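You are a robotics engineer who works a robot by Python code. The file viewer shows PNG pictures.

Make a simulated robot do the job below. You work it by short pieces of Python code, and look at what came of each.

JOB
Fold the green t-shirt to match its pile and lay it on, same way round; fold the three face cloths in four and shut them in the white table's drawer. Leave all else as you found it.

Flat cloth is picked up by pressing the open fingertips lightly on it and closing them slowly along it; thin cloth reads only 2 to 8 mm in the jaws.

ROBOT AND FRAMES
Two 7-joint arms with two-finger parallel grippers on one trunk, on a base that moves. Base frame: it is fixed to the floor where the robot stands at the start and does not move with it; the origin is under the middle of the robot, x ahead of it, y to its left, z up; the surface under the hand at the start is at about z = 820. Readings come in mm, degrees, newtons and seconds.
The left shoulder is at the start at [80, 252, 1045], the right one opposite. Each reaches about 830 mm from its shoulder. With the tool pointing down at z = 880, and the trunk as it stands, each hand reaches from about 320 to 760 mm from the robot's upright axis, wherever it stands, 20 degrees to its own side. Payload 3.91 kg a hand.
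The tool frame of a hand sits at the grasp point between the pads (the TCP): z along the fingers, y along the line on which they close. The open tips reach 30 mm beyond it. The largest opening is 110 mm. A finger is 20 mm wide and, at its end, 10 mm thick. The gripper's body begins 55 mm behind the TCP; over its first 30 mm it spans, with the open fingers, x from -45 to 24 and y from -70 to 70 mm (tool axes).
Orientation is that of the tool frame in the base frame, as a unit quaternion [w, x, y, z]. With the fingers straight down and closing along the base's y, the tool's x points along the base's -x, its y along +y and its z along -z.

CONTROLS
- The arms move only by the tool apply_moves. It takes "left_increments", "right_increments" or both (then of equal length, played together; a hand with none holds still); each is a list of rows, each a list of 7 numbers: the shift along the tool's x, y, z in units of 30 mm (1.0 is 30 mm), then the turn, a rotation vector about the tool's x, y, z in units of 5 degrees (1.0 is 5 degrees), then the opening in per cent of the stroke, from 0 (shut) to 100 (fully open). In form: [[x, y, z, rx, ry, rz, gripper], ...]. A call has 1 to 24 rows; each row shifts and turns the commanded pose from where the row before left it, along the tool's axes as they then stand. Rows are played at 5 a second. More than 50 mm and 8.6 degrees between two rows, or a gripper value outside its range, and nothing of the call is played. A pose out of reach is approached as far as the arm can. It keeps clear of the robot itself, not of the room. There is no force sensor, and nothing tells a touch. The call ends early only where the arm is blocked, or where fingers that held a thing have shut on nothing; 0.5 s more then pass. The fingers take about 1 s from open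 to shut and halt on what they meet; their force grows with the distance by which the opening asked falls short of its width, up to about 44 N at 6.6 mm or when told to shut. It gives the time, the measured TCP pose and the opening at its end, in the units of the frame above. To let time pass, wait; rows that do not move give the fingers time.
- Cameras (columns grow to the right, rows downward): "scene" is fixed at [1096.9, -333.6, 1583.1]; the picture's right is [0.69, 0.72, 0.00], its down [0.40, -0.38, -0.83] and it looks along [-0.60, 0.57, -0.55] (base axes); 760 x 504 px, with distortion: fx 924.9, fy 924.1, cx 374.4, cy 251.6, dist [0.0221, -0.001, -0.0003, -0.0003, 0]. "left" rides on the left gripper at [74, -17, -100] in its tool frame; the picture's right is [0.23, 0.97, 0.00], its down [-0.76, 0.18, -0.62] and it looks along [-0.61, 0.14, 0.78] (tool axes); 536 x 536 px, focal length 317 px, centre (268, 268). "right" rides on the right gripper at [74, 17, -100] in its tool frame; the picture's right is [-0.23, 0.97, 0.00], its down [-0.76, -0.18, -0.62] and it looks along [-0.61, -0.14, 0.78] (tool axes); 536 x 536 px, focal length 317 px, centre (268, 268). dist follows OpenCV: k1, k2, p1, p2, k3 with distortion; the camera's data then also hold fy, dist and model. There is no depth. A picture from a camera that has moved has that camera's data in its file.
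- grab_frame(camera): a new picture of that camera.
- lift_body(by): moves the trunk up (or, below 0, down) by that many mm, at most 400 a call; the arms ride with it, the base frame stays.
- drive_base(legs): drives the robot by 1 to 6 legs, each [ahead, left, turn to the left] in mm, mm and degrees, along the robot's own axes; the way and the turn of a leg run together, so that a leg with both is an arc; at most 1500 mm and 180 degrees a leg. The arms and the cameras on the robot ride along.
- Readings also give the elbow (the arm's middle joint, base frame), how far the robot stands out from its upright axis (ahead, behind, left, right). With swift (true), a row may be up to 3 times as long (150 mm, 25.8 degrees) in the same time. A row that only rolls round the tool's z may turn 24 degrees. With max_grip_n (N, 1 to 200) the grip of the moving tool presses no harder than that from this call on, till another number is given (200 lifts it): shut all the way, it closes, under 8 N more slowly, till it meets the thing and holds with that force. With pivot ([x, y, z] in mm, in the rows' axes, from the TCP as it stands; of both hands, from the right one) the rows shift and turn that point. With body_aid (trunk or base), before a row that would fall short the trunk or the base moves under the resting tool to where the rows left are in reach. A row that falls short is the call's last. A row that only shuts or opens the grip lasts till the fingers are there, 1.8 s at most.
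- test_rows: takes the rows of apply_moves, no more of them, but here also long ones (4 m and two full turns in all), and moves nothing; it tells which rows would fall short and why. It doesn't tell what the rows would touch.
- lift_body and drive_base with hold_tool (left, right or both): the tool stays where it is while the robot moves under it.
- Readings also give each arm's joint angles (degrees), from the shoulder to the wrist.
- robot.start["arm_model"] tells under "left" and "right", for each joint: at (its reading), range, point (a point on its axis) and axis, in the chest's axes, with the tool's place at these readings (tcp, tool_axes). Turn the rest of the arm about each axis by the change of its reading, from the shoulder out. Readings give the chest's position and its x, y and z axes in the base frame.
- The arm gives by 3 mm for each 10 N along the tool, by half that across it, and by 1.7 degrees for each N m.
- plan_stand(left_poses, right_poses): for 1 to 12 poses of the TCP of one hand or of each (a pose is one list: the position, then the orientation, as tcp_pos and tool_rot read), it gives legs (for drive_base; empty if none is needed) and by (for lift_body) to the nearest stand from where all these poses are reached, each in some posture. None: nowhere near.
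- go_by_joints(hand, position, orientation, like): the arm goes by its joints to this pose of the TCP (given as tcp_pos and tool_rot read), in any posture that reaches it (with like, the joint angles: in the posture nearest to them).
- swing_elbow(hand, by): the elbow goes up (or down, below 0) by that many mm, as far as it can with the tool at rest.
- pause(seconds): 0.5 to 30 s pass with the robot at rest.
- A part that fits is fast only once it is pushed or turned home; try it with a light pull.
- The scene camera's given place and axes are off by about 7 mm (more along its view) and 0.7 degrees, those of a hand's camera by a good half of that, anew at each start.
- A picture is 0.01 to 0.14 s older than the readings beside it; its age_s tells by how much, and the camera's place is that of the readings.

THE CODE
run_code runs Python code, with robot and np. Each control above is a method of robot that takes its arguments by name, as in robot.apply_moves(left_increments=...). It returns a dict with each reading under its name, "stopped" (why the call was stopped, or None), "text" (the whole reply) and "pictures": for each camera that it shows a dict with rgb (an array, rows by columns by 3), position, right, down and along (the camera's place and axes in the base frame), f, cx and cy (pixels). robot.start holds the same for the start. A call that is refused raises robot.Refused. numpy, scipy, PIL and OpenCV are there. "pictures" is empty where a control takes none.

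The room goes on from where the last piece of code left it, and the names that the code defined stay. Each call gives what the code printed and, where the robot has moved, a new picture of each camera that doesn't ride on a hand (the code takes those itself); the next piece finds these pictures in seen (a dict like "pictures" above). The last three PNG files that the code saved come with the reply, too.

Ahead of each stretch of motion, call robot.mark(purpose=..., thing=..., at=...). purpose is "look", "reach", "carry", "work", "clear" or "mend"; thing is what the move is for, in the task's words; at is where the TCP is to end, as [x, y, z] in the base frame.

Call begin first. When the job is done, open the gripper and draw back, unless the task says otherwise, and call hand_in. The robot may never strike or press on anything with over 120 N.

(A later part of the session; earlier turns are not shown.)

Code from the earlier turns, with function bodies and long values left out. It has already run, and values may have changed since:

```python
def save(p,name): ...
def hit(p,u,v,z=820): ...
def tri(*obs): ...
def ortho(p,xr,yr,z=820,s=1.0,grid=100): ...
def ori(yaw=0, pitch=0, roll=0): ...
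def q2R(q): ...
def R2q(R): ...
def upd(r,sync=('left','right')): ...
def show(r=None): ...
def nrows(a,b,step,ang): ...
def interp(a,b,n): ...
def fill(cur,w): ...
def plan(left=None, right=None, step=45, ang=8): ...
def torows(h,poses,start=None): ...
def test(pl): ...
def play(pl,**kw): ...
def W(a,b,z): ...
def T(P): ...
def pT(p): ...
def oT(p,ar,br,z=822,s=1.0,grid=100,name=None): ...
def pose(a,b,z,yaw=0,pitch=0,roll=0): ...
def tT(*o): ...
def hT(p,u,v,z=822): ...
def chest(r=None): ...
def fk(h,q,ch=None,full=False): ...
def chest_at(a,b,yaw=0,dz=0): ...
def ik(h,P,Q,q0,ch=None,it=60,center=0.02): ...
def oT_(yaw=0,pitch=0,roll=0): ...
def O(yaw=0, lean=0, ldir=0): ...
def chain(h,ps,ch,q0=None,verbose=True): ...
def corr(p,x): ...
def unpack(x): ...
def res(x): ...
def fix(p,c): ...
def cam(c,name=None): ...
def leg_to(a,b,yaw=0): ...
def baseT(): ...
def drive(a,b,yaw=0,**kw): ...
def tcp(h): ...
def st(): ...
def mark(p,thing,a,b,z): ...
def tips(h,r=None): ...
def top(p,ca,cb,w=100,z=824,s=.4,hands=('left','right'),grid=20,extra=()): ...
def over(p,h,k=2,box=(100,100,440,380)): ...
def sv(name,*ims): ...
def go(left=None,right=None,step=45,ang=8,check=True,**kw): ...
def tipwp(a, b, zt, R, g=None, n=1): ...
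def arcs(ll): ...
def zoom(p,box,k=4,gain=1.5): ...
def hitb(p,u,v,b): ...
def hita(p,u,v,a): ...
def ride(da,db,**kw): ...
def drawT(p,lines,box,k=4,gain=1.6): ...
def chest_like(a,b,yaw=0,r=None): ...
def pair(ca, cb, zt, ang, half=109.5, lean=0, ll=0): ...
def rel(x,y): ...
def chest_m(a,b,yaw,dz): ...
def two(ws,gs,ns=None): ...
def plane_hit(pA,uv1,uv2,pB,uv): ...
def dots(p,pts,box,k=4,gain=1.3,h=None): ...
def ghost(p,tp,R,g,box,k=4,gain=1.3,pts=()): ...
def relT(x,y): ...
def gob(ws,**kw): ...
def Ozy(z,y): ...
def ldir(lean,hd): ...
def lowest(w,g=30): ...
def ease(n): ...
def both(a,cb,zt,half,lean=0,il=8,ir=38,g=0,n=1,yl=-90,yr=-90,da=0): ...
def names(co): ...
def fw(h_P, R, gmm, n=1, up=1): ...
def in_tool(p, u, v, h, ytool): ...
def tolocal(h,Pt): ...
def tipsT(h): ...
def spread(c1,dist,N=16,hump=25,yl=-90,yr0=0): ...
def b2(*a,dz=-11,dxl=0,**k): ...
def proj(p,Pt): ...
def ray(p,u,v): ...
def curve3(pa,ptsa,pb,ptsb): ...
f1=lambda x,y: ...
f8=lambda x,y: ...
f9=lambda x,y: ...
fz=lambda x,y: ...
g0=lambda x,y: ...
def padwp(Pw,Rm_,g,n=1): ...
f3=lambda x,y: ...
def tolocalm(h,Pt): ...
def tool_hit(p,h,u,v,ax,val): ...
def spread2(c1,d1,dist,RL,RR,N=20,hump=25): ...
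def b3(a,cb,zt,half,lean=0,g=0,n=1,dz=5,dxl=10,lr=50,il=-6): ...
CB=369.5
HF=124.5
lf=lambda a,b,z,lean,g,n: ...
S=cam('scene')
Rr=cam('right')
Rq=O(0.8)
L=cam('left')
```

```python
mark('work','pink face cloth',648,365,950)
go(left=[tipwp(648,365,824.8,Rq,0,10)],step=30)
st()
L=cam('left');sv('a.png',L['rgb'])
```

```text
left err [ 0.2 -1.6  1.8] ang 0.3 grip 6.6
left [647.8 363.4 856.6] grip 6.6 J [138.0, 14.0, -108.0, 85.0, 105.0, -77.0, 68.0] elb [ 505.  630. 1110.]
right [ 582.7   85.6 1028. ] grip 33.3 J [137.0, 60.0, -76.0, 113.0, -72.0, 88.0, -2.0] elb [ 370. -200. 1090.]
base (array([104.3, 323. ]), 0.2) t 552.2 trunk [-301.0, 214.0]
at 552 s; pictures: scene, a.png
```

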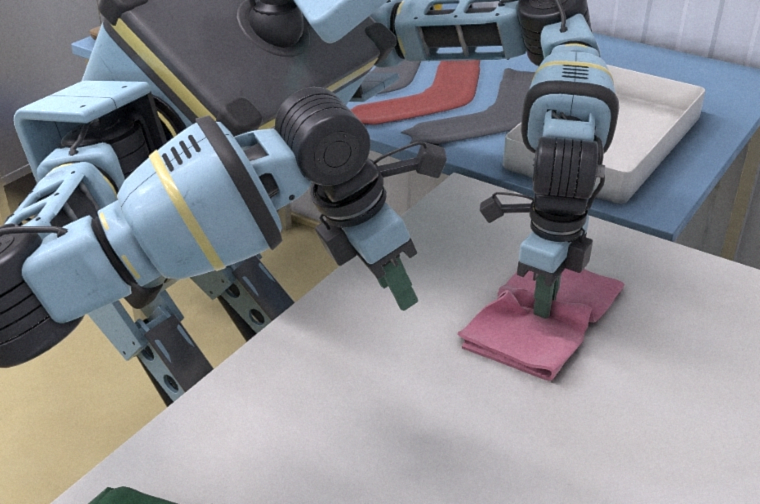

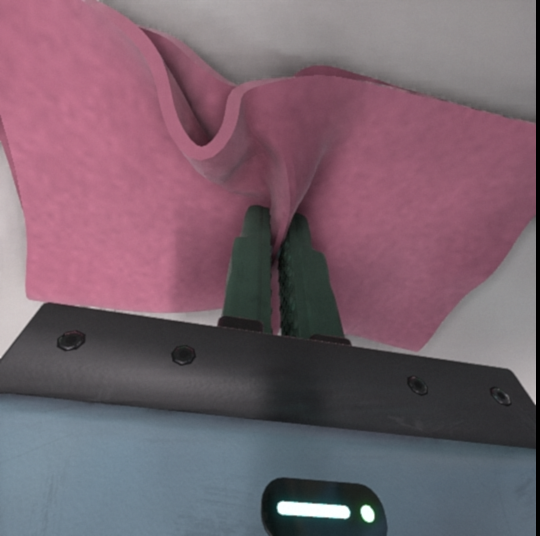

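```python
go(left=[tipwp(648,365,850,Rq,0,3),tipwp(646,363,905,Rq,0,4)],step=25)
st()
Rr=cam('right');L=cam('left');S=cam('scene');sv('a.png',L['rgb'],np.array(zoom(S,(440,200,660,400),3,1.2)))
```

```text
left err [ 0.1 -1.3 -0.2] ang 0.4 grip 6.6
left [645.8 361.7 934.8] grip 6.6 J [145.0, 14.0, -105.0, 84.0, 112.0, -83.0, 67.0] elb [ 494.  628. 1151.]
right [ 582.9   85.4 1027.6] grip 33.3 J [137.0, 60.0, -76.0, 113.0, -72.0, 88.0, -2.0] elb [ 370. -201. 1090.]
base (array([104.3, 323. ]), 0.2) t 554.0 trunk [-301.0, 214.0]
at 554 s; pictures: scene, a.png
```

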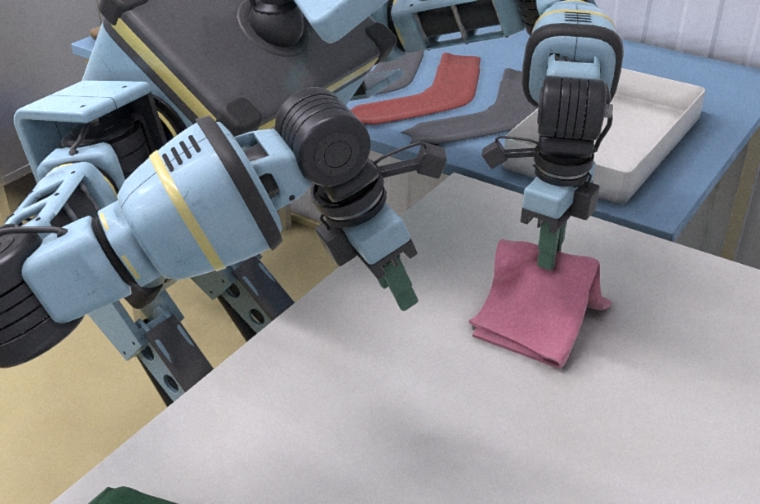

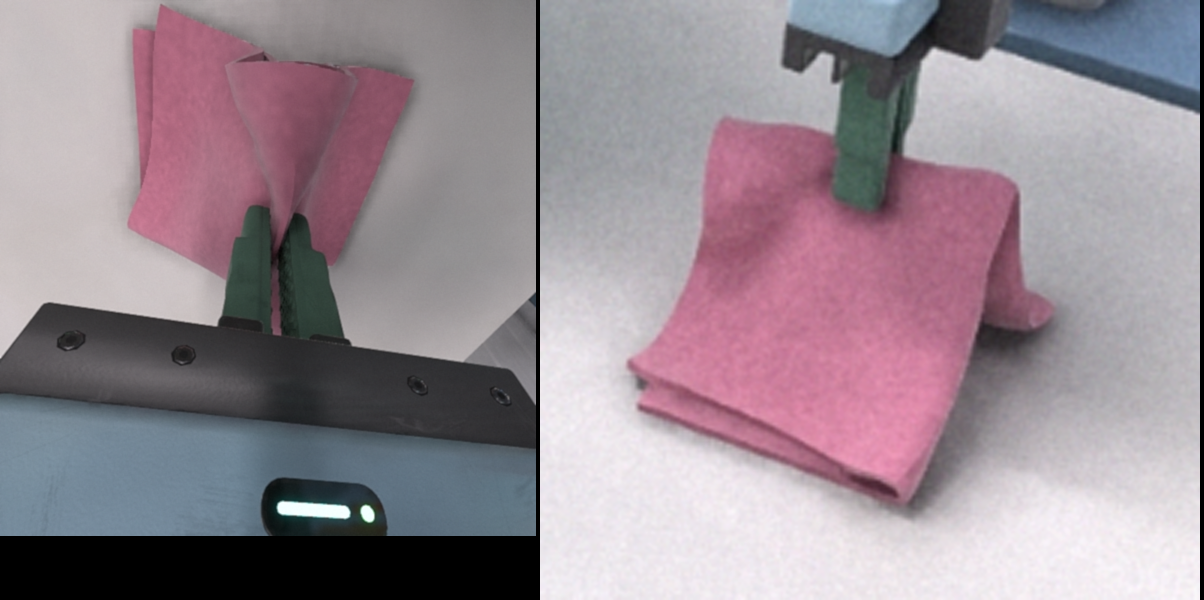

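```python
mark('carry','pink face cloth',270,-490,755)
go(left=[tipwp(635,358,970,Rq,0,3),tipwp(570,335,1028,O(0,4,-90),0,4)],right=[(W(582,30,1025),O(-108,20,50),32),(W(574,-70,1015),O(-90,20,30),32)],step=28)
S=cam('scene');sv('b.png',np.array(zoom(S,(400,100,620,320),3,1.2)))
drive(-300,-485,0)
st()
L=cam('left');Rr=cam('right');sv('a.png',L['rgb'],Rr['rgb'])
```

```text
left err [-0.7 -1.5  0.3] ang 0.6 grip 6.6
right err [-1.5 -0.2  0.6] ang 0.3 grip 33.3
drive stopped None base (array([-314.2, -462.3]), -1.4)
left [ 152.4 -461.7 1057.5] grip 6.6 J [154.0, 15.0, -92.0, 90.0, 120.0, -92.0, 76.0] elb [  57. -159. 1203.]
right [ 146.4 -866.8 1015.1] grip 33.3 J [136.0, 79.0, -76.0, 113.0, -79.0, 93.0, -53.0] elb [ -155. -1038.  1067.]
base (array([-314.2, -462.3]), -1.4) t 564.5 trunk [-301.0, 214.0]
at 566 s; pictures: scene, b.png, a.png
```

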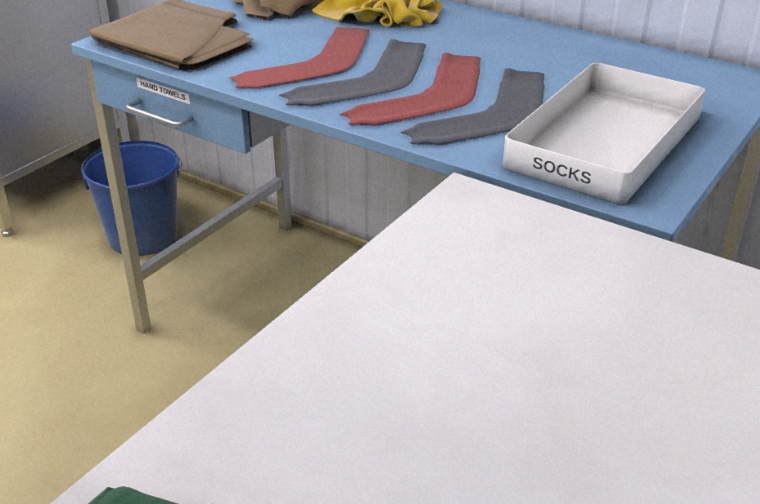

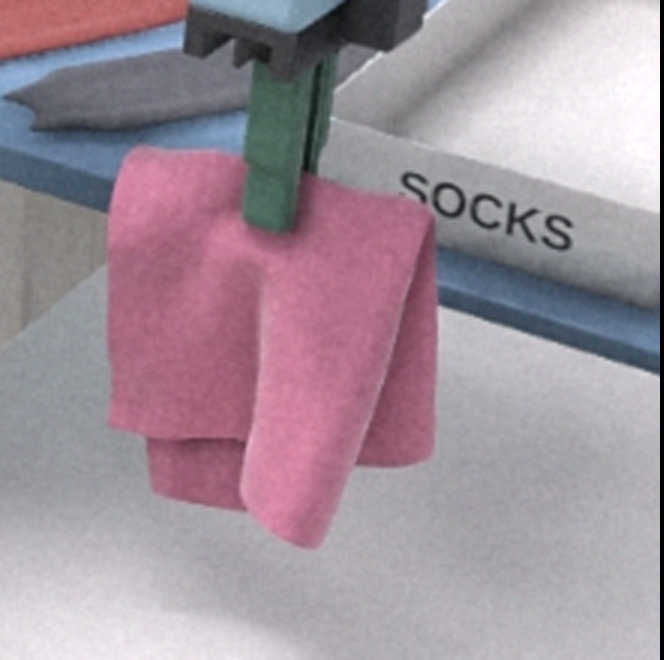

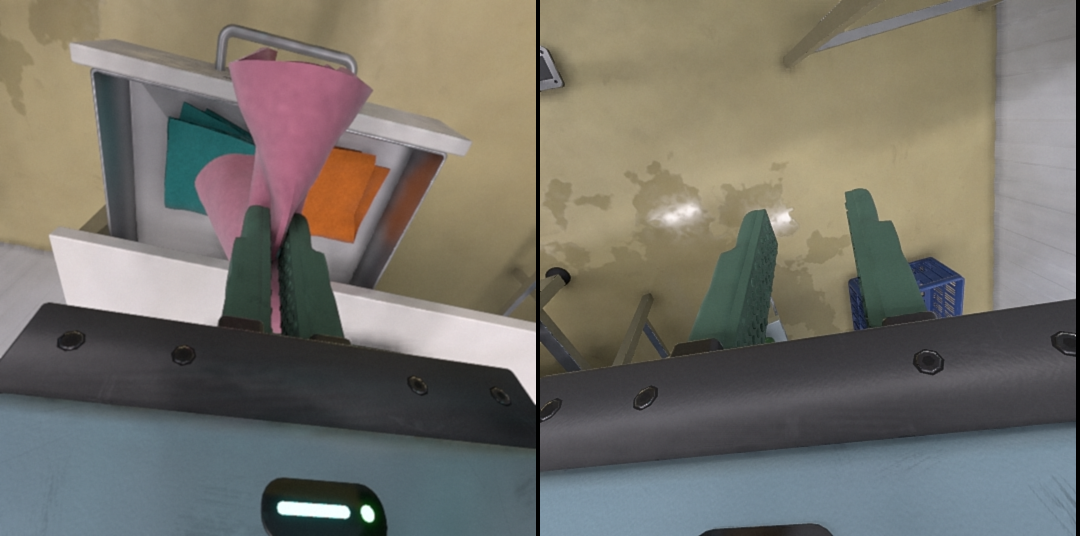

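```python
print('rim',hT(L,93,72,780),hT(L,108,230,780),'front',hT(L,72,48,793),hT(L,468,143,793))
go(left=[tipwp(240,-590,985,O(0,14,-90),0),tipwp(271,-680,935,O(0,26,-90),0),tipwp(271,-712,903,O(0,32,-90),0,3)],step=30)
st()
L=cam('left');sv('a.png',L['rgb'])
```

```text
rim [ 158.5 -672.   780. ] [ 359.6 -678.6  780. ] front [ 138.7 -683.2  793. ] [ 139.4 -264.6  793. ]
13 rows; left hand would fall short: row 9, 10 (row 9: the arm would meet the robot's body; short by 17.0 mm and 2.0 degrees; no clear posture reaches the last pose from here; it does with the base 100.0 mm ahead and 0.0 to the left; it does with the tool turned by [3.0, -12.0, 8.0] degrees about the base axes; with body_aid the robot looks for a place from which the rows are in reach)
Traceback (most recent call last):
  File "code224", line 2, in <module>
    go(left=[tipwp(240,-590,985,O(0,14,-90),0),tipwp(271,-680,935,O(0,26,-90),0),tipwp(271,-712,903,O(0,32,-90),0,3)],step=30)
    ~~^^^^^^^^^^^^^^^^^^^^^^^^^^^^^^^^^^^^^^^^^^^^^^^^^^^^^^^^^^^^^^^^^^^^^^^^^^^^^^^^^^^^^^^^^^^^^^^^^^^^^^^^^^^^^^^^^^^^^^^^
  File "code15", line 12, in go
    print(len(list(pl.values())[0]),'rows;',t['text']); raise RuntimeError('not in reach')
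                                                        ^^^^^^^^^^^^^^^^^^^^^^^^^^^^^^^^^^
RuntimeError: not in reach
at 567 s; pictures: scene
```

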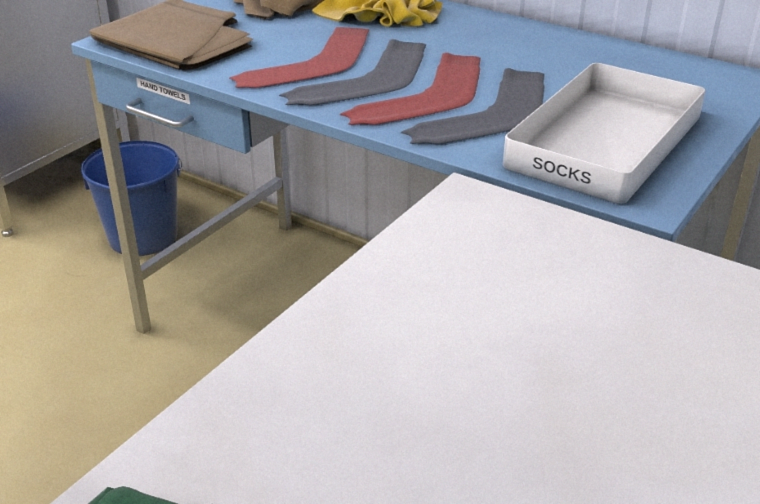

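```python
for l1,l2,l3 in ((20,34,38),(24,38,42),(28,42,46)):
    w=[tipwp(240,-590,975,O(0,l1,-90),0),tipwp(271,-680,928,O(0,l2,-90),0),tipwp(271,-712,900,O(0,l3,-90),0,2),tipwp(271,-718,855,O(0,l3,-90),0,2),tipwp(271,-703,822,O(0,l3+1,-90),0,2)]
    print(l1,l2,l3);test(plan(left=w,step=30))
```

```text
20 34 38
left hand would fall short: row 12 (row 12: the arm would meet the robot's body; short by 11.0 mm and 1.0 degrees; another posture of the arm reaches the last pose; with body_aid the robot looks for a place from which the rows are in reach)
24 38 42
every row is in reach
28 42 46
every row is in reach
at 567 s; pictures: scene
```

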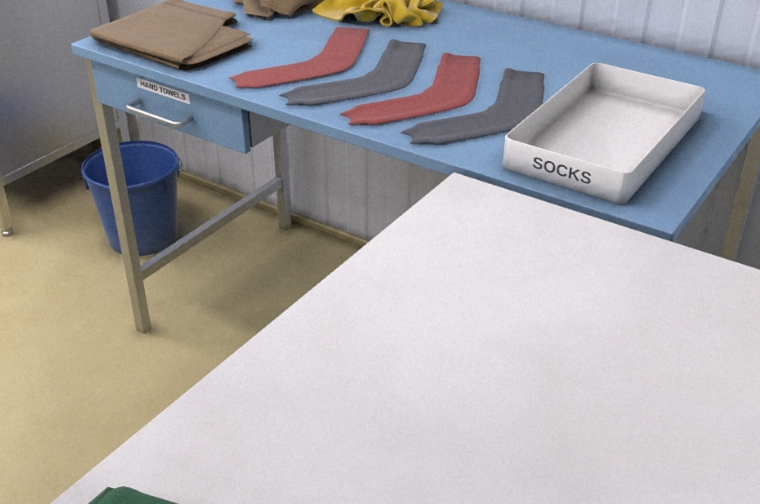

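```python
go(left=[tipwp(240,-590,978,O(0,26,-90),0),tipwp(271,-680,932,O(0,40,-90),0),tipwp(271,-714,903,O(0,45,-90),0,3)],step=30)
st()
L=cam('left');L=cam('left');sv('a.png',L['rgb'])
```

```text
left err [-0.6 -0.1  0.1] ang 0.2 grip 6.3
left [ 270.4 -692.7  924.3] grip 6.3 J [124.0, -10.0, -85.0, 49.0, 112.0, -56.0, 53.0] elb [  92. -308. 1042.]
right [ 146.2 -867.1 1015.1] grip 33.3 J [136.0, 79.0, -76.0, 113.0, -80.0, 93.0, -53.0] elb [ -155. -1038.  1067.]
base (array([-314.3, -462.5]), -1.4) t 569.9 trunk [-301.0, 214.0]
at 571 s; pictures: scene, a.png
```

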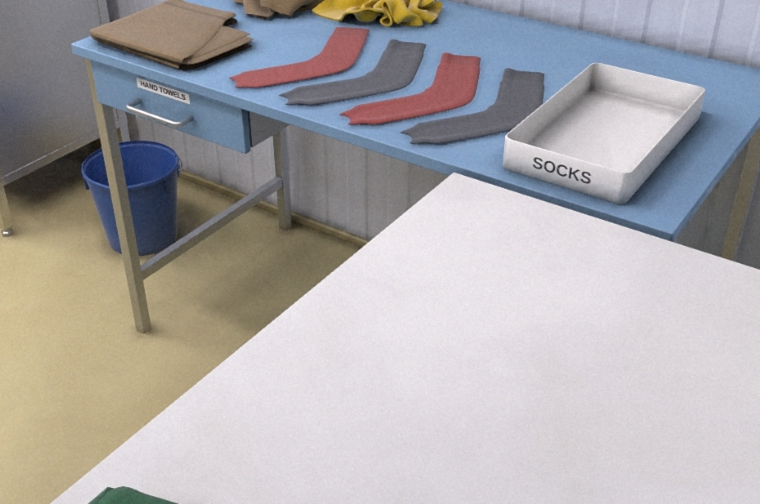

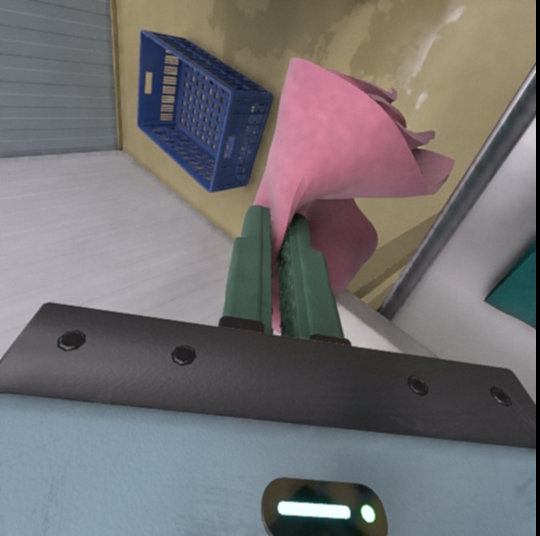

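```python
go(left=[tipwp(271,-719,855,O(0,45,-90),0,2),tipwp(271,-703,822,O(0,45,-90),0,2),tipwp(271,-660,806,O(0,45,-90),0,2),tipwp(271,-622,786,O(0,45,-90),0,2),tipwp(271,-588,770,O(0,45,-90),0,2)],step=25)
st()
L=cam('left');sv('a.png',L['rgb'])
```

```text
left err [-0.3  0.4  0.1] ang 0.3 grip 6.3
left [ 270.8 -566.4  791.3] grip 6.3 J [112.0, 12.0, -91.0, 71.0, 109.0, -46.0, 47.0] elb [  97. -181.  968.]
right [ 146.2 -867.2 1015. ] grip 33.3 J [136.0, 79.0, -76.0, 113.0, -79.0, 94.0, -53.0] elb [ -154. -1039.  1066.]
base (array([-314.3, -462.5]), -1.4) t 574.9 trunk [-301.0, 214.0]
at 575 s; pictures: scene, a.png
```

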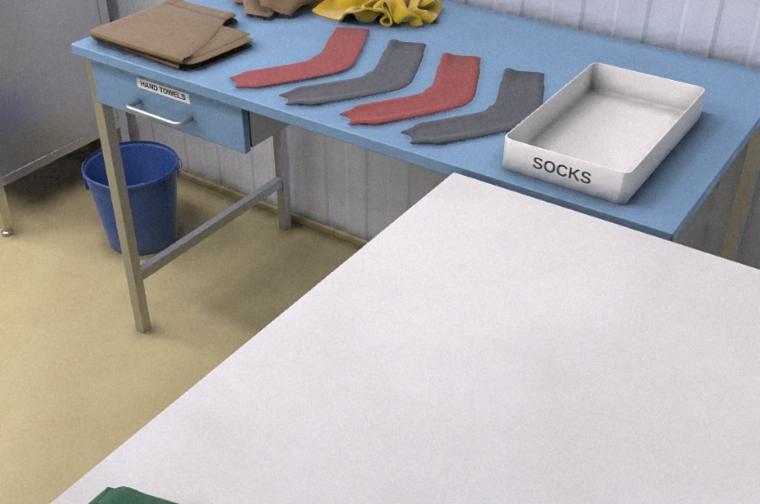

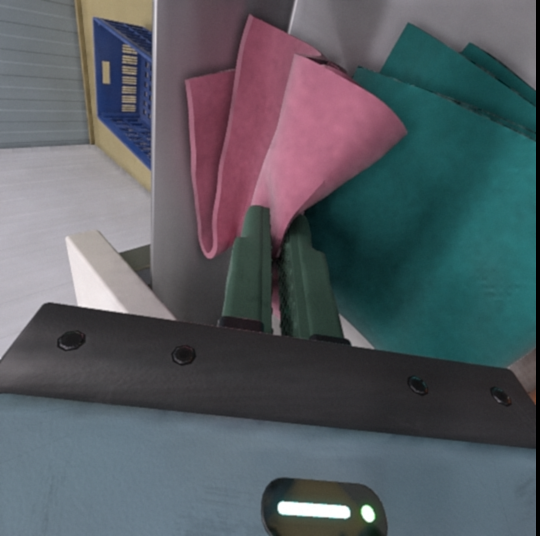

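```python
go(left=[tipwp(271,-548,753,O(0,45,-90),0,3),tipwp(271,-497,739,O(0,45,-90),0,4)],step=22)
st()
L=cam('left');sv('a.png',L['rgb'],np.array(zoom(L,(100,0,420,330),2,1.5)))
```

```text
left err [ 0.  -0.8  0.3] ang 0.3 grip 6.3
left [ 270.9 -476.5  760.5] grip 6.3 J [107.0, 24.0, -90.0, 78.0, 110.0, -46.0, 39.0] elb [  77. -109.  951.]
right [ 145.9 -867.5 1015.1] grip 33.3 J [136.0, 79.0, -76.0, 113.0, -79.0, 93.0, -53.0] elb [ -155. -1038.  1067.]
base (array([-314.3, -462.5]), -1.4) t 577.2 trunk [-301.0, 214.0]
at 577 s; pictures: scene, a.png
```

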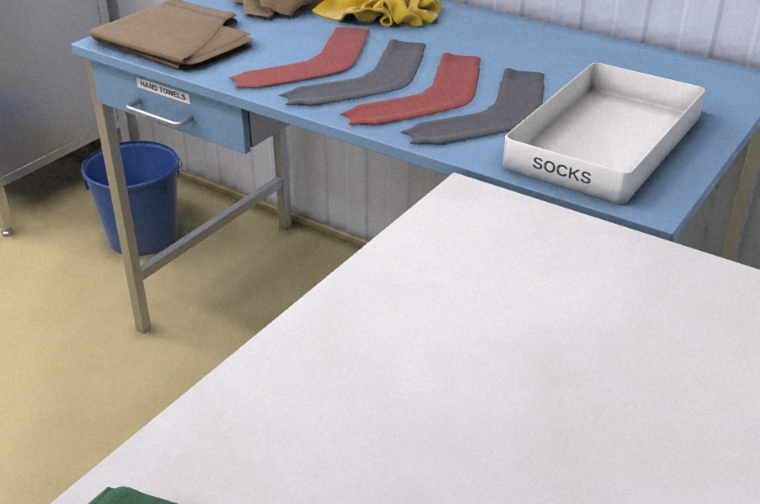

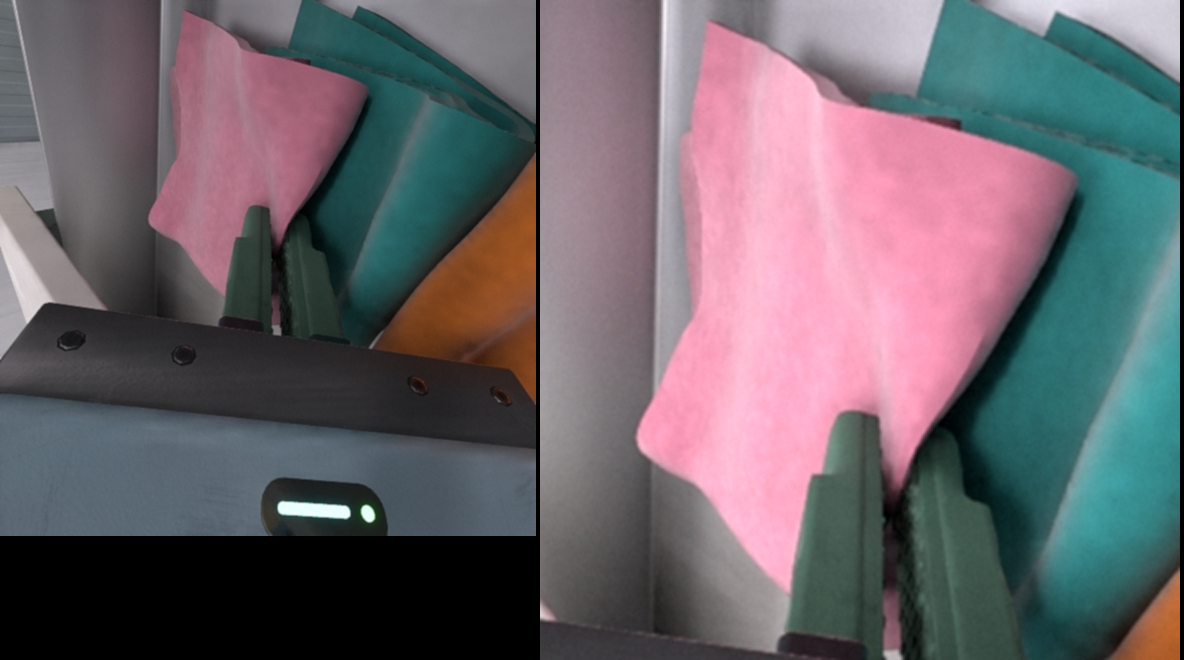

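```python
L=cam('left')
sv('a.png',np.array(zoom(L,(160,0,400,130),6,1.5)));sv('b.png',np.array(top(L,270,-540,130,722,0.3)))
```

```text
at 577 s; pictures: a.png, b.png
```

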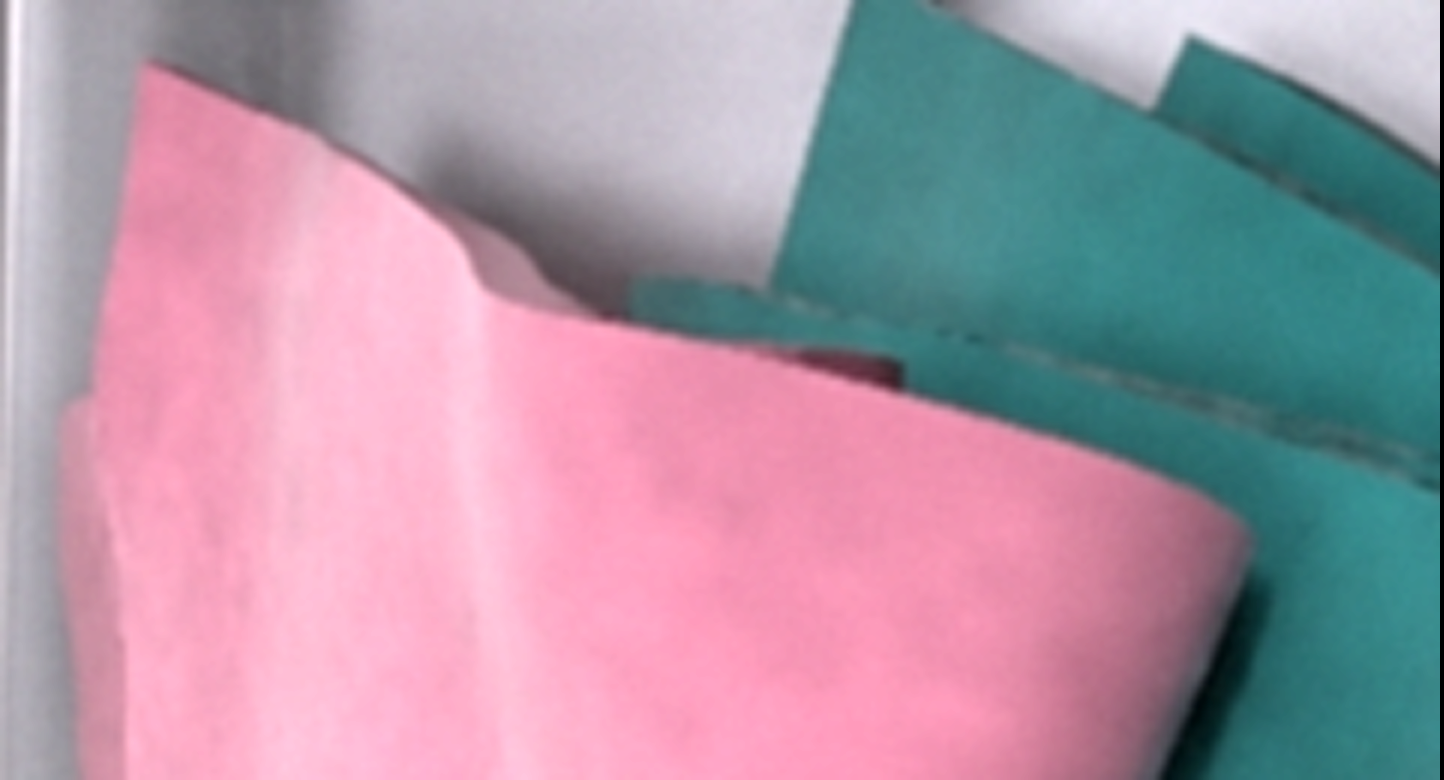

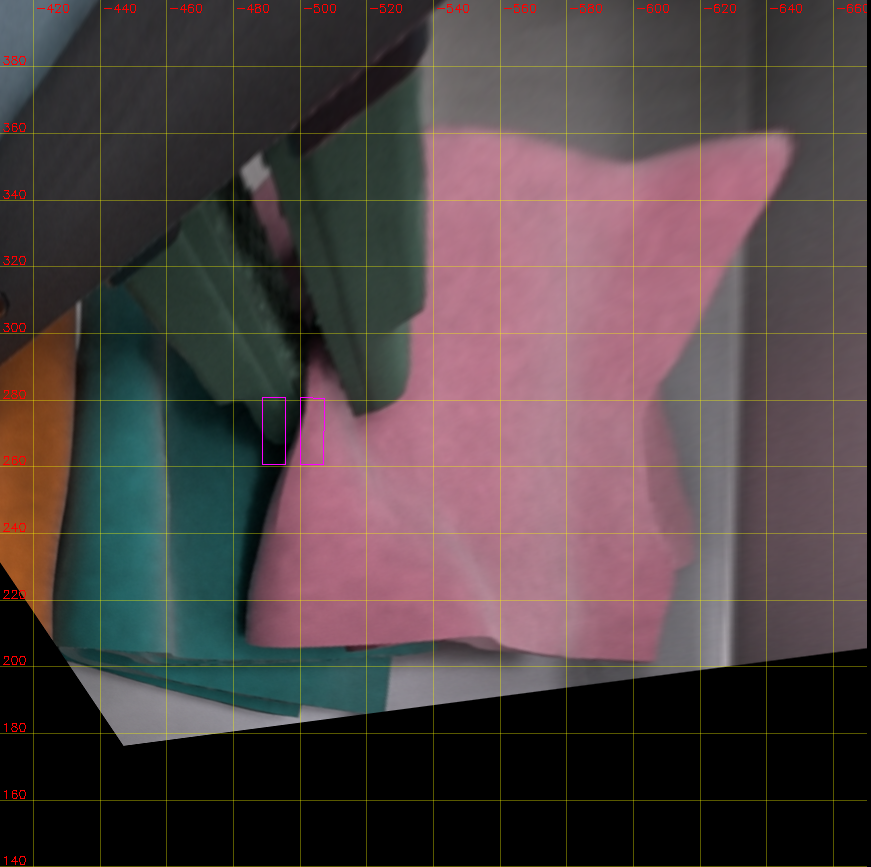

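```python
mark('mend','pink face cloth',271,-500,815)
LPK=L
go(left=[tipwp(271,-502,765,O(0,40,-90),0,2),tipwp(271,-517,792,O(0,30,-90),0,3)],step=20)
st()
L=cam('left');sv('a.png',L['rgb'],np.array(zoom(L,(150,0,470,280),3,1.5)))
```

```text
left err [-0.1 -0.9  0.7] ang 0.2 grip 6.3
left [ 270.7 -502.9  818.7] grip 6.3 J [121.0, 16.0, -96.0, 77.0, 106.0, -57.0, 56.0] elb [ 100. -154. 1023.]
right [ 146.  -867.2 1015.2] grip 33.3 J [136.0, 78.0, -76.0, 113.0, -79.0, 94.0, -53.0] elb [ -154. -1039.  1066.]
base (array([-314.3, -462.5]), -1.4) t 578.7 trunk [-301.0, 214.0]
at 579 s; pictures: scene, a.png
```

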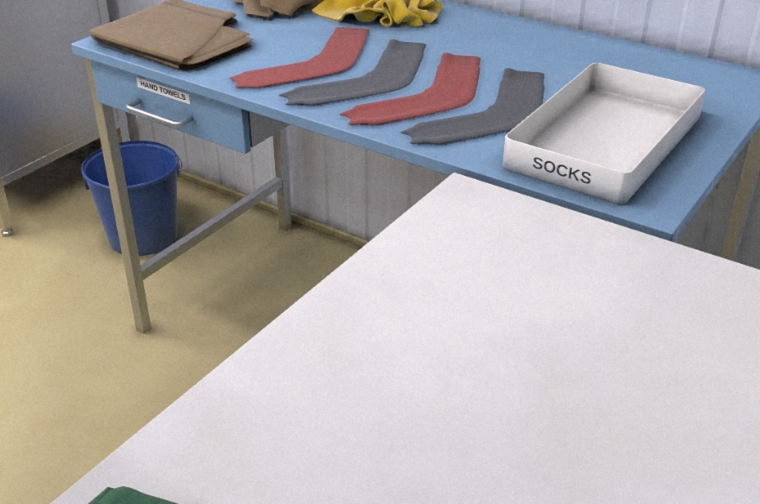

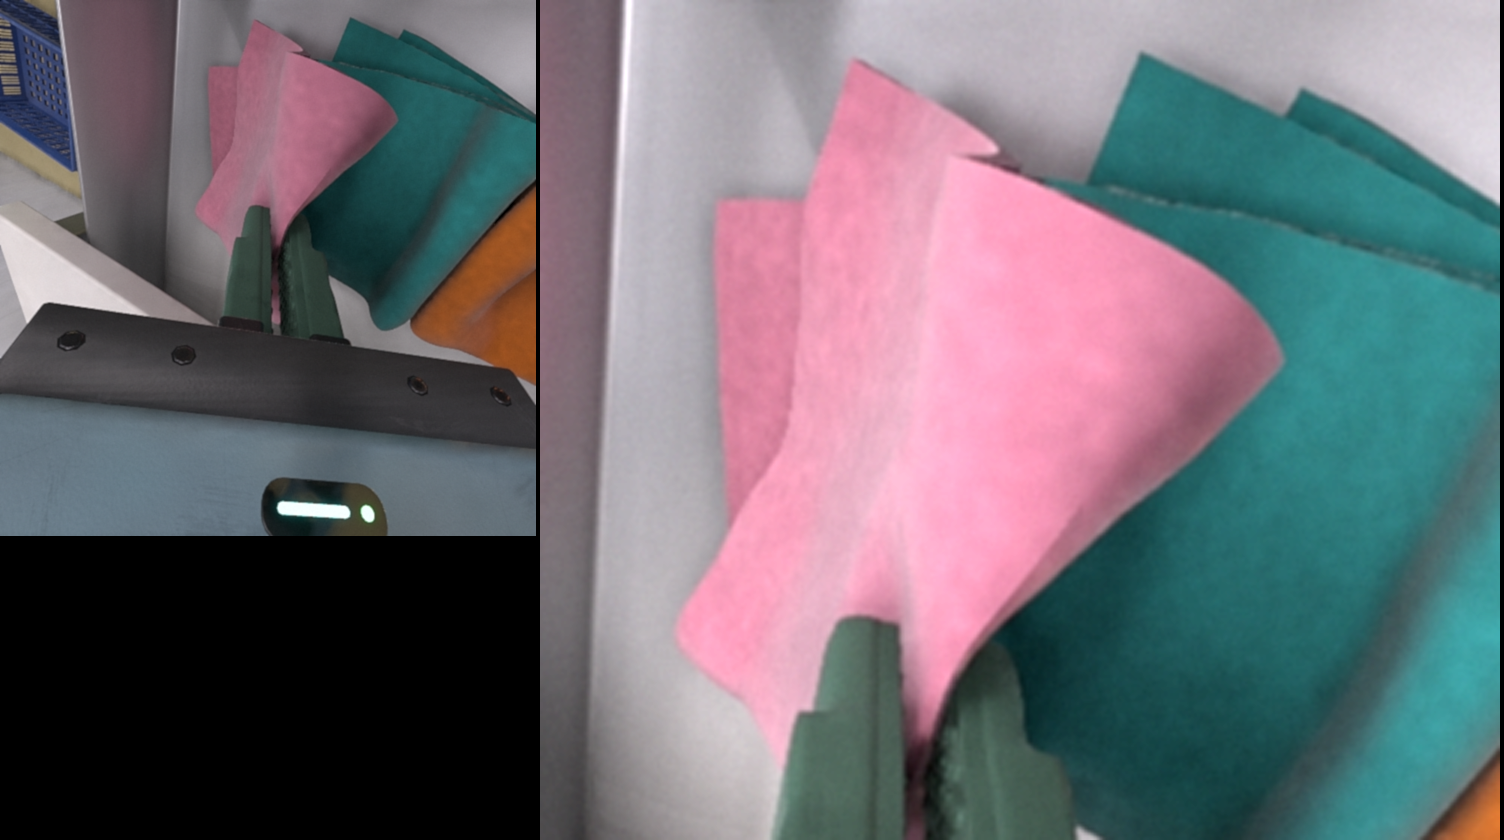

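```python
print(hT(L,208,67,705),hT(L,255,20,708))
go(left=[tipwp(271,-535,815,O(0,14,-90),0,4)],step=20)
st()
L=cam('left');sv('a.png',L['rgb'],np.array(zoom(L,(150,0,470,280),3,1.5)))
```

```text
[ 231.7 -631.9  705. ] [ 198.4 -597.9  708. ]
left err [ 0.3 -0.  -0.5] ang 0.2 grip 6.3
left [ 271.3 -527.8  843.6] grip 6.3 J [129.0, 4.0, -101.0, 67.0, 106.0, -70.0, 61.0] elb [ 104. -226. 1065.]
right [ 146.1 -867.2 1015. ] grip 33.3 J [136.0, 79.0, -76.0, 113.0, -80.0, 93.0, -53.0] elb [ -155. -1039.  1068.]
base (array([-314.3, -462.5]), -1.4) t 580.4 trunk [-301.0, 214.0]
at 581 s; pictures: scene, a.png
```

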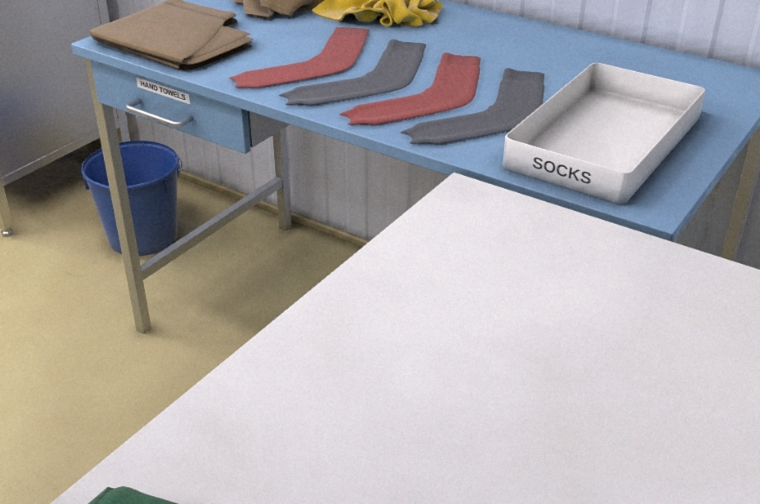

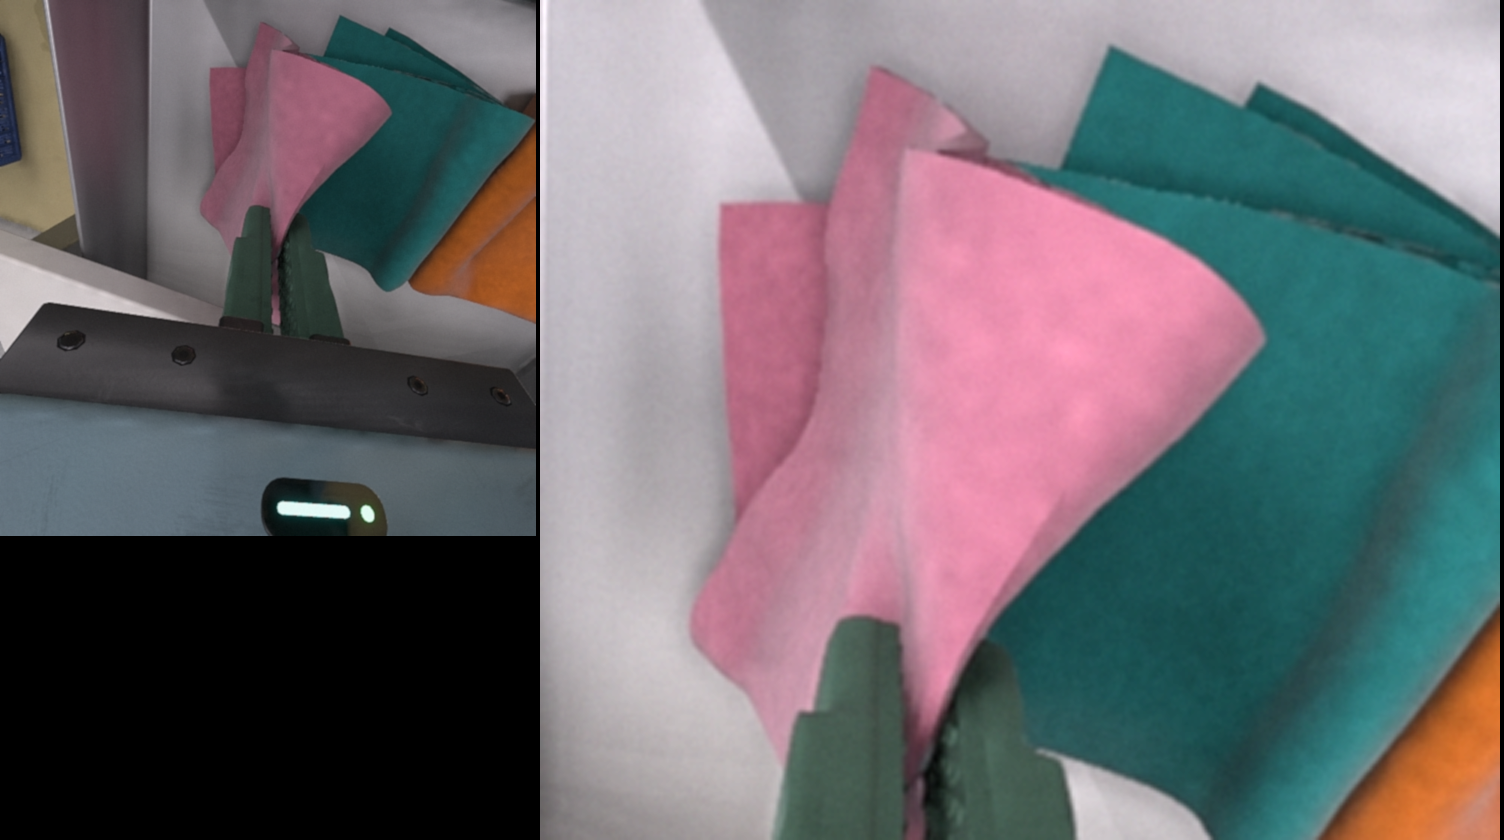

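```python
mark('mend','pink face cloth',190,-70,1015)
go(left=[tipwp(271,-540,870,O(0,8,-90),0,3)],step=22)
L=cam('left');LPH=L
go(left=[tipwp(262,-500,950,O(0,6,-90),0,3),tipwp(215,-250,985,O(0,4,-90),0),tipwp(185,-70,985,O(0,3,-90),0)],right=[(W(160,-850,1010),O(-70,16,30),40),(W(215,-690,985),O(-30,8,10),60),(W(212,-500,950),O(0,0,0),72)],step=34)
st()
Rr=cam('right');L=cam('left');sv('a.png',LPH['rgb'],L['rgb']);sv('b.png',Rr['rgb'],np.array(top(Rr,290,-450,200,712,0.6)))
```

```text
left err [-0.2 -0.5  0.6] ang 0.0 grip 6.3
left err [-0.8  0.2 -0.3] ang 0.2 grip 6.3
right err [ 0.4 -0.4  0.4] ang 0.1 grip 79.2
left [ 184.3  -68.  1014.7] grip 6.3 J [152.0, 66.0, -99.0, 97.0, 106.0, -104.0, 34.0] elb [ -78.   76. 1114.]
right [ 212.3 -500.5  950.4] grip 79.2 J [131.0, 14.0, -83.0, 86.0, -83.0, 100.0, -109.0] elb [  87. -777. 1086.]
base (array([-314.3, -462.5]), -1.4) t 587.4 trunk [-301.0, 214.0]
at 589 s; pictures: scene, a.png, b.png
```

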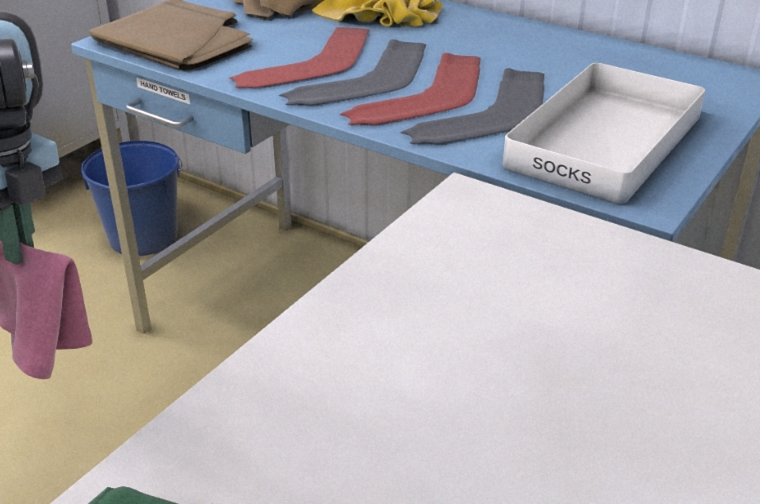

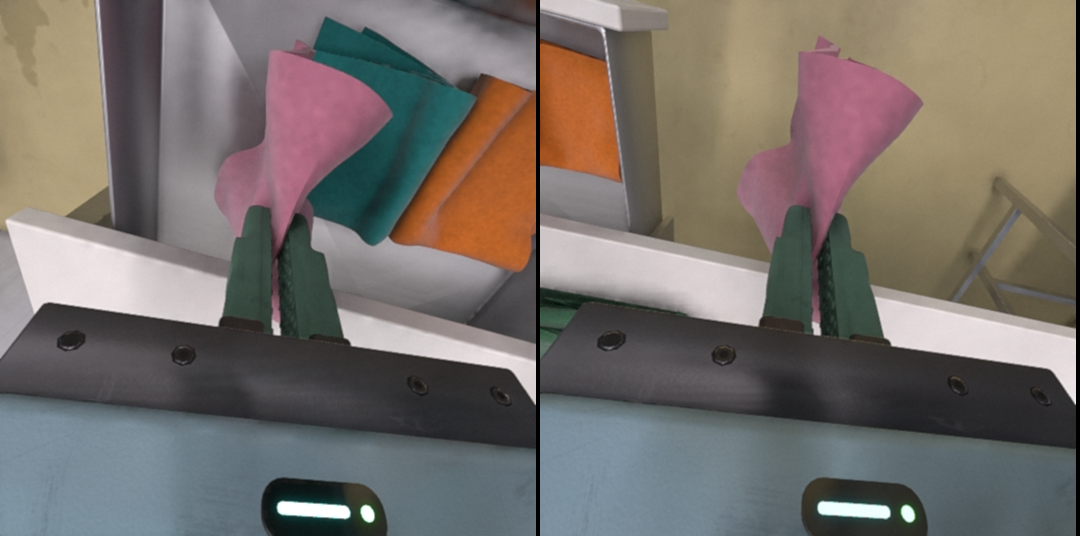

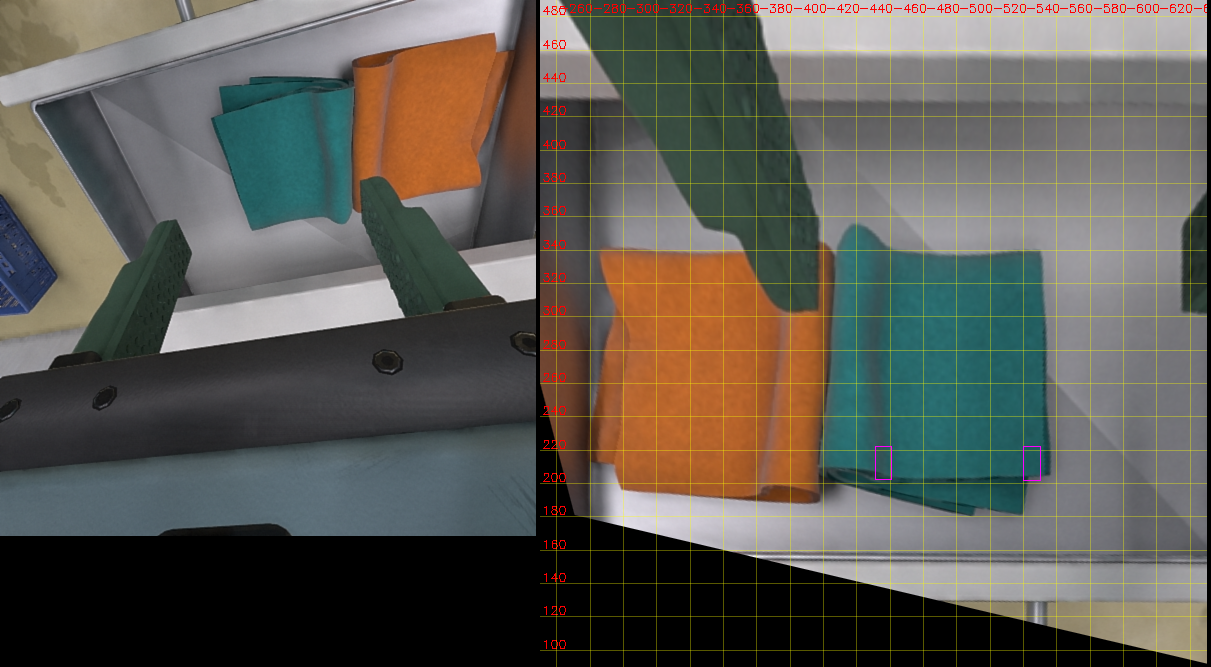

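```python
st()
pr=cam('right'); pl=cam('left'); ps=cam('scene')
sv('a.png',pr['rgb'],pl['rgb'])
sv('b.png',ps['rgb'])
```

```text
left [ 184.3  -68.  1014.7] grip 6.3 J [152.0, 66.0, -99.0, 97.0, 106.0, -104.0, 34.0] elb [ -78.   76. 1114.]
right [ 212.3 -500.5  950.4] grip 79.2 J [131.0, 14.0, -83.0, 86.0, -83.0, 100.0, -109.0] elb [  87. -777. 1086.]
base (array([-314.3, -462.5]), -1.4) t 587.4 trunk [-301.0, 214.0]
at 591 s; pictures: a.png, b.png
```

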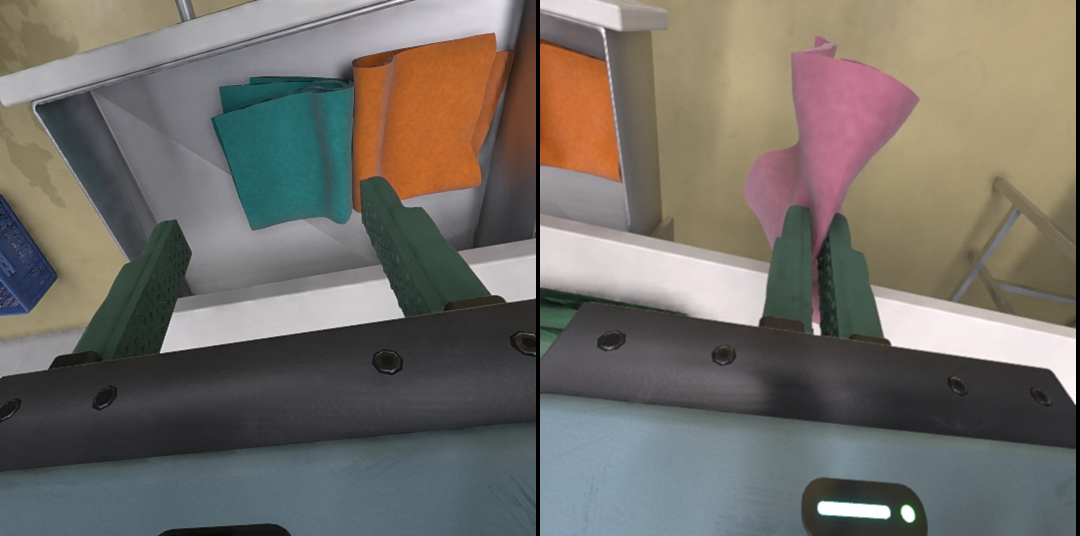

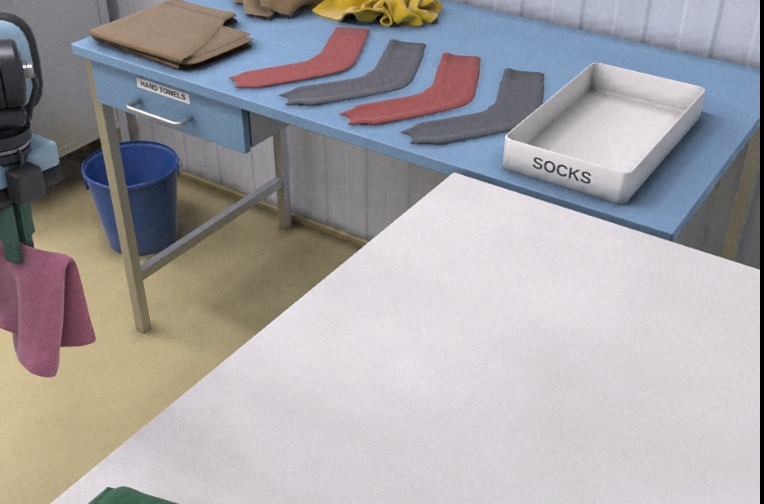

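```python
im=top(pr,270,-450,w=190,z=708,s=.4,hands=())
sv('a.png',im)
sv('b.png',zoom(pr,(195,55,375,245),5,1.6))
sv('c.png',zoom(pr,(340,20,530,230),5,1.1))
```

```text
at 591 s; pictures: a.png, b.png, c.png
```

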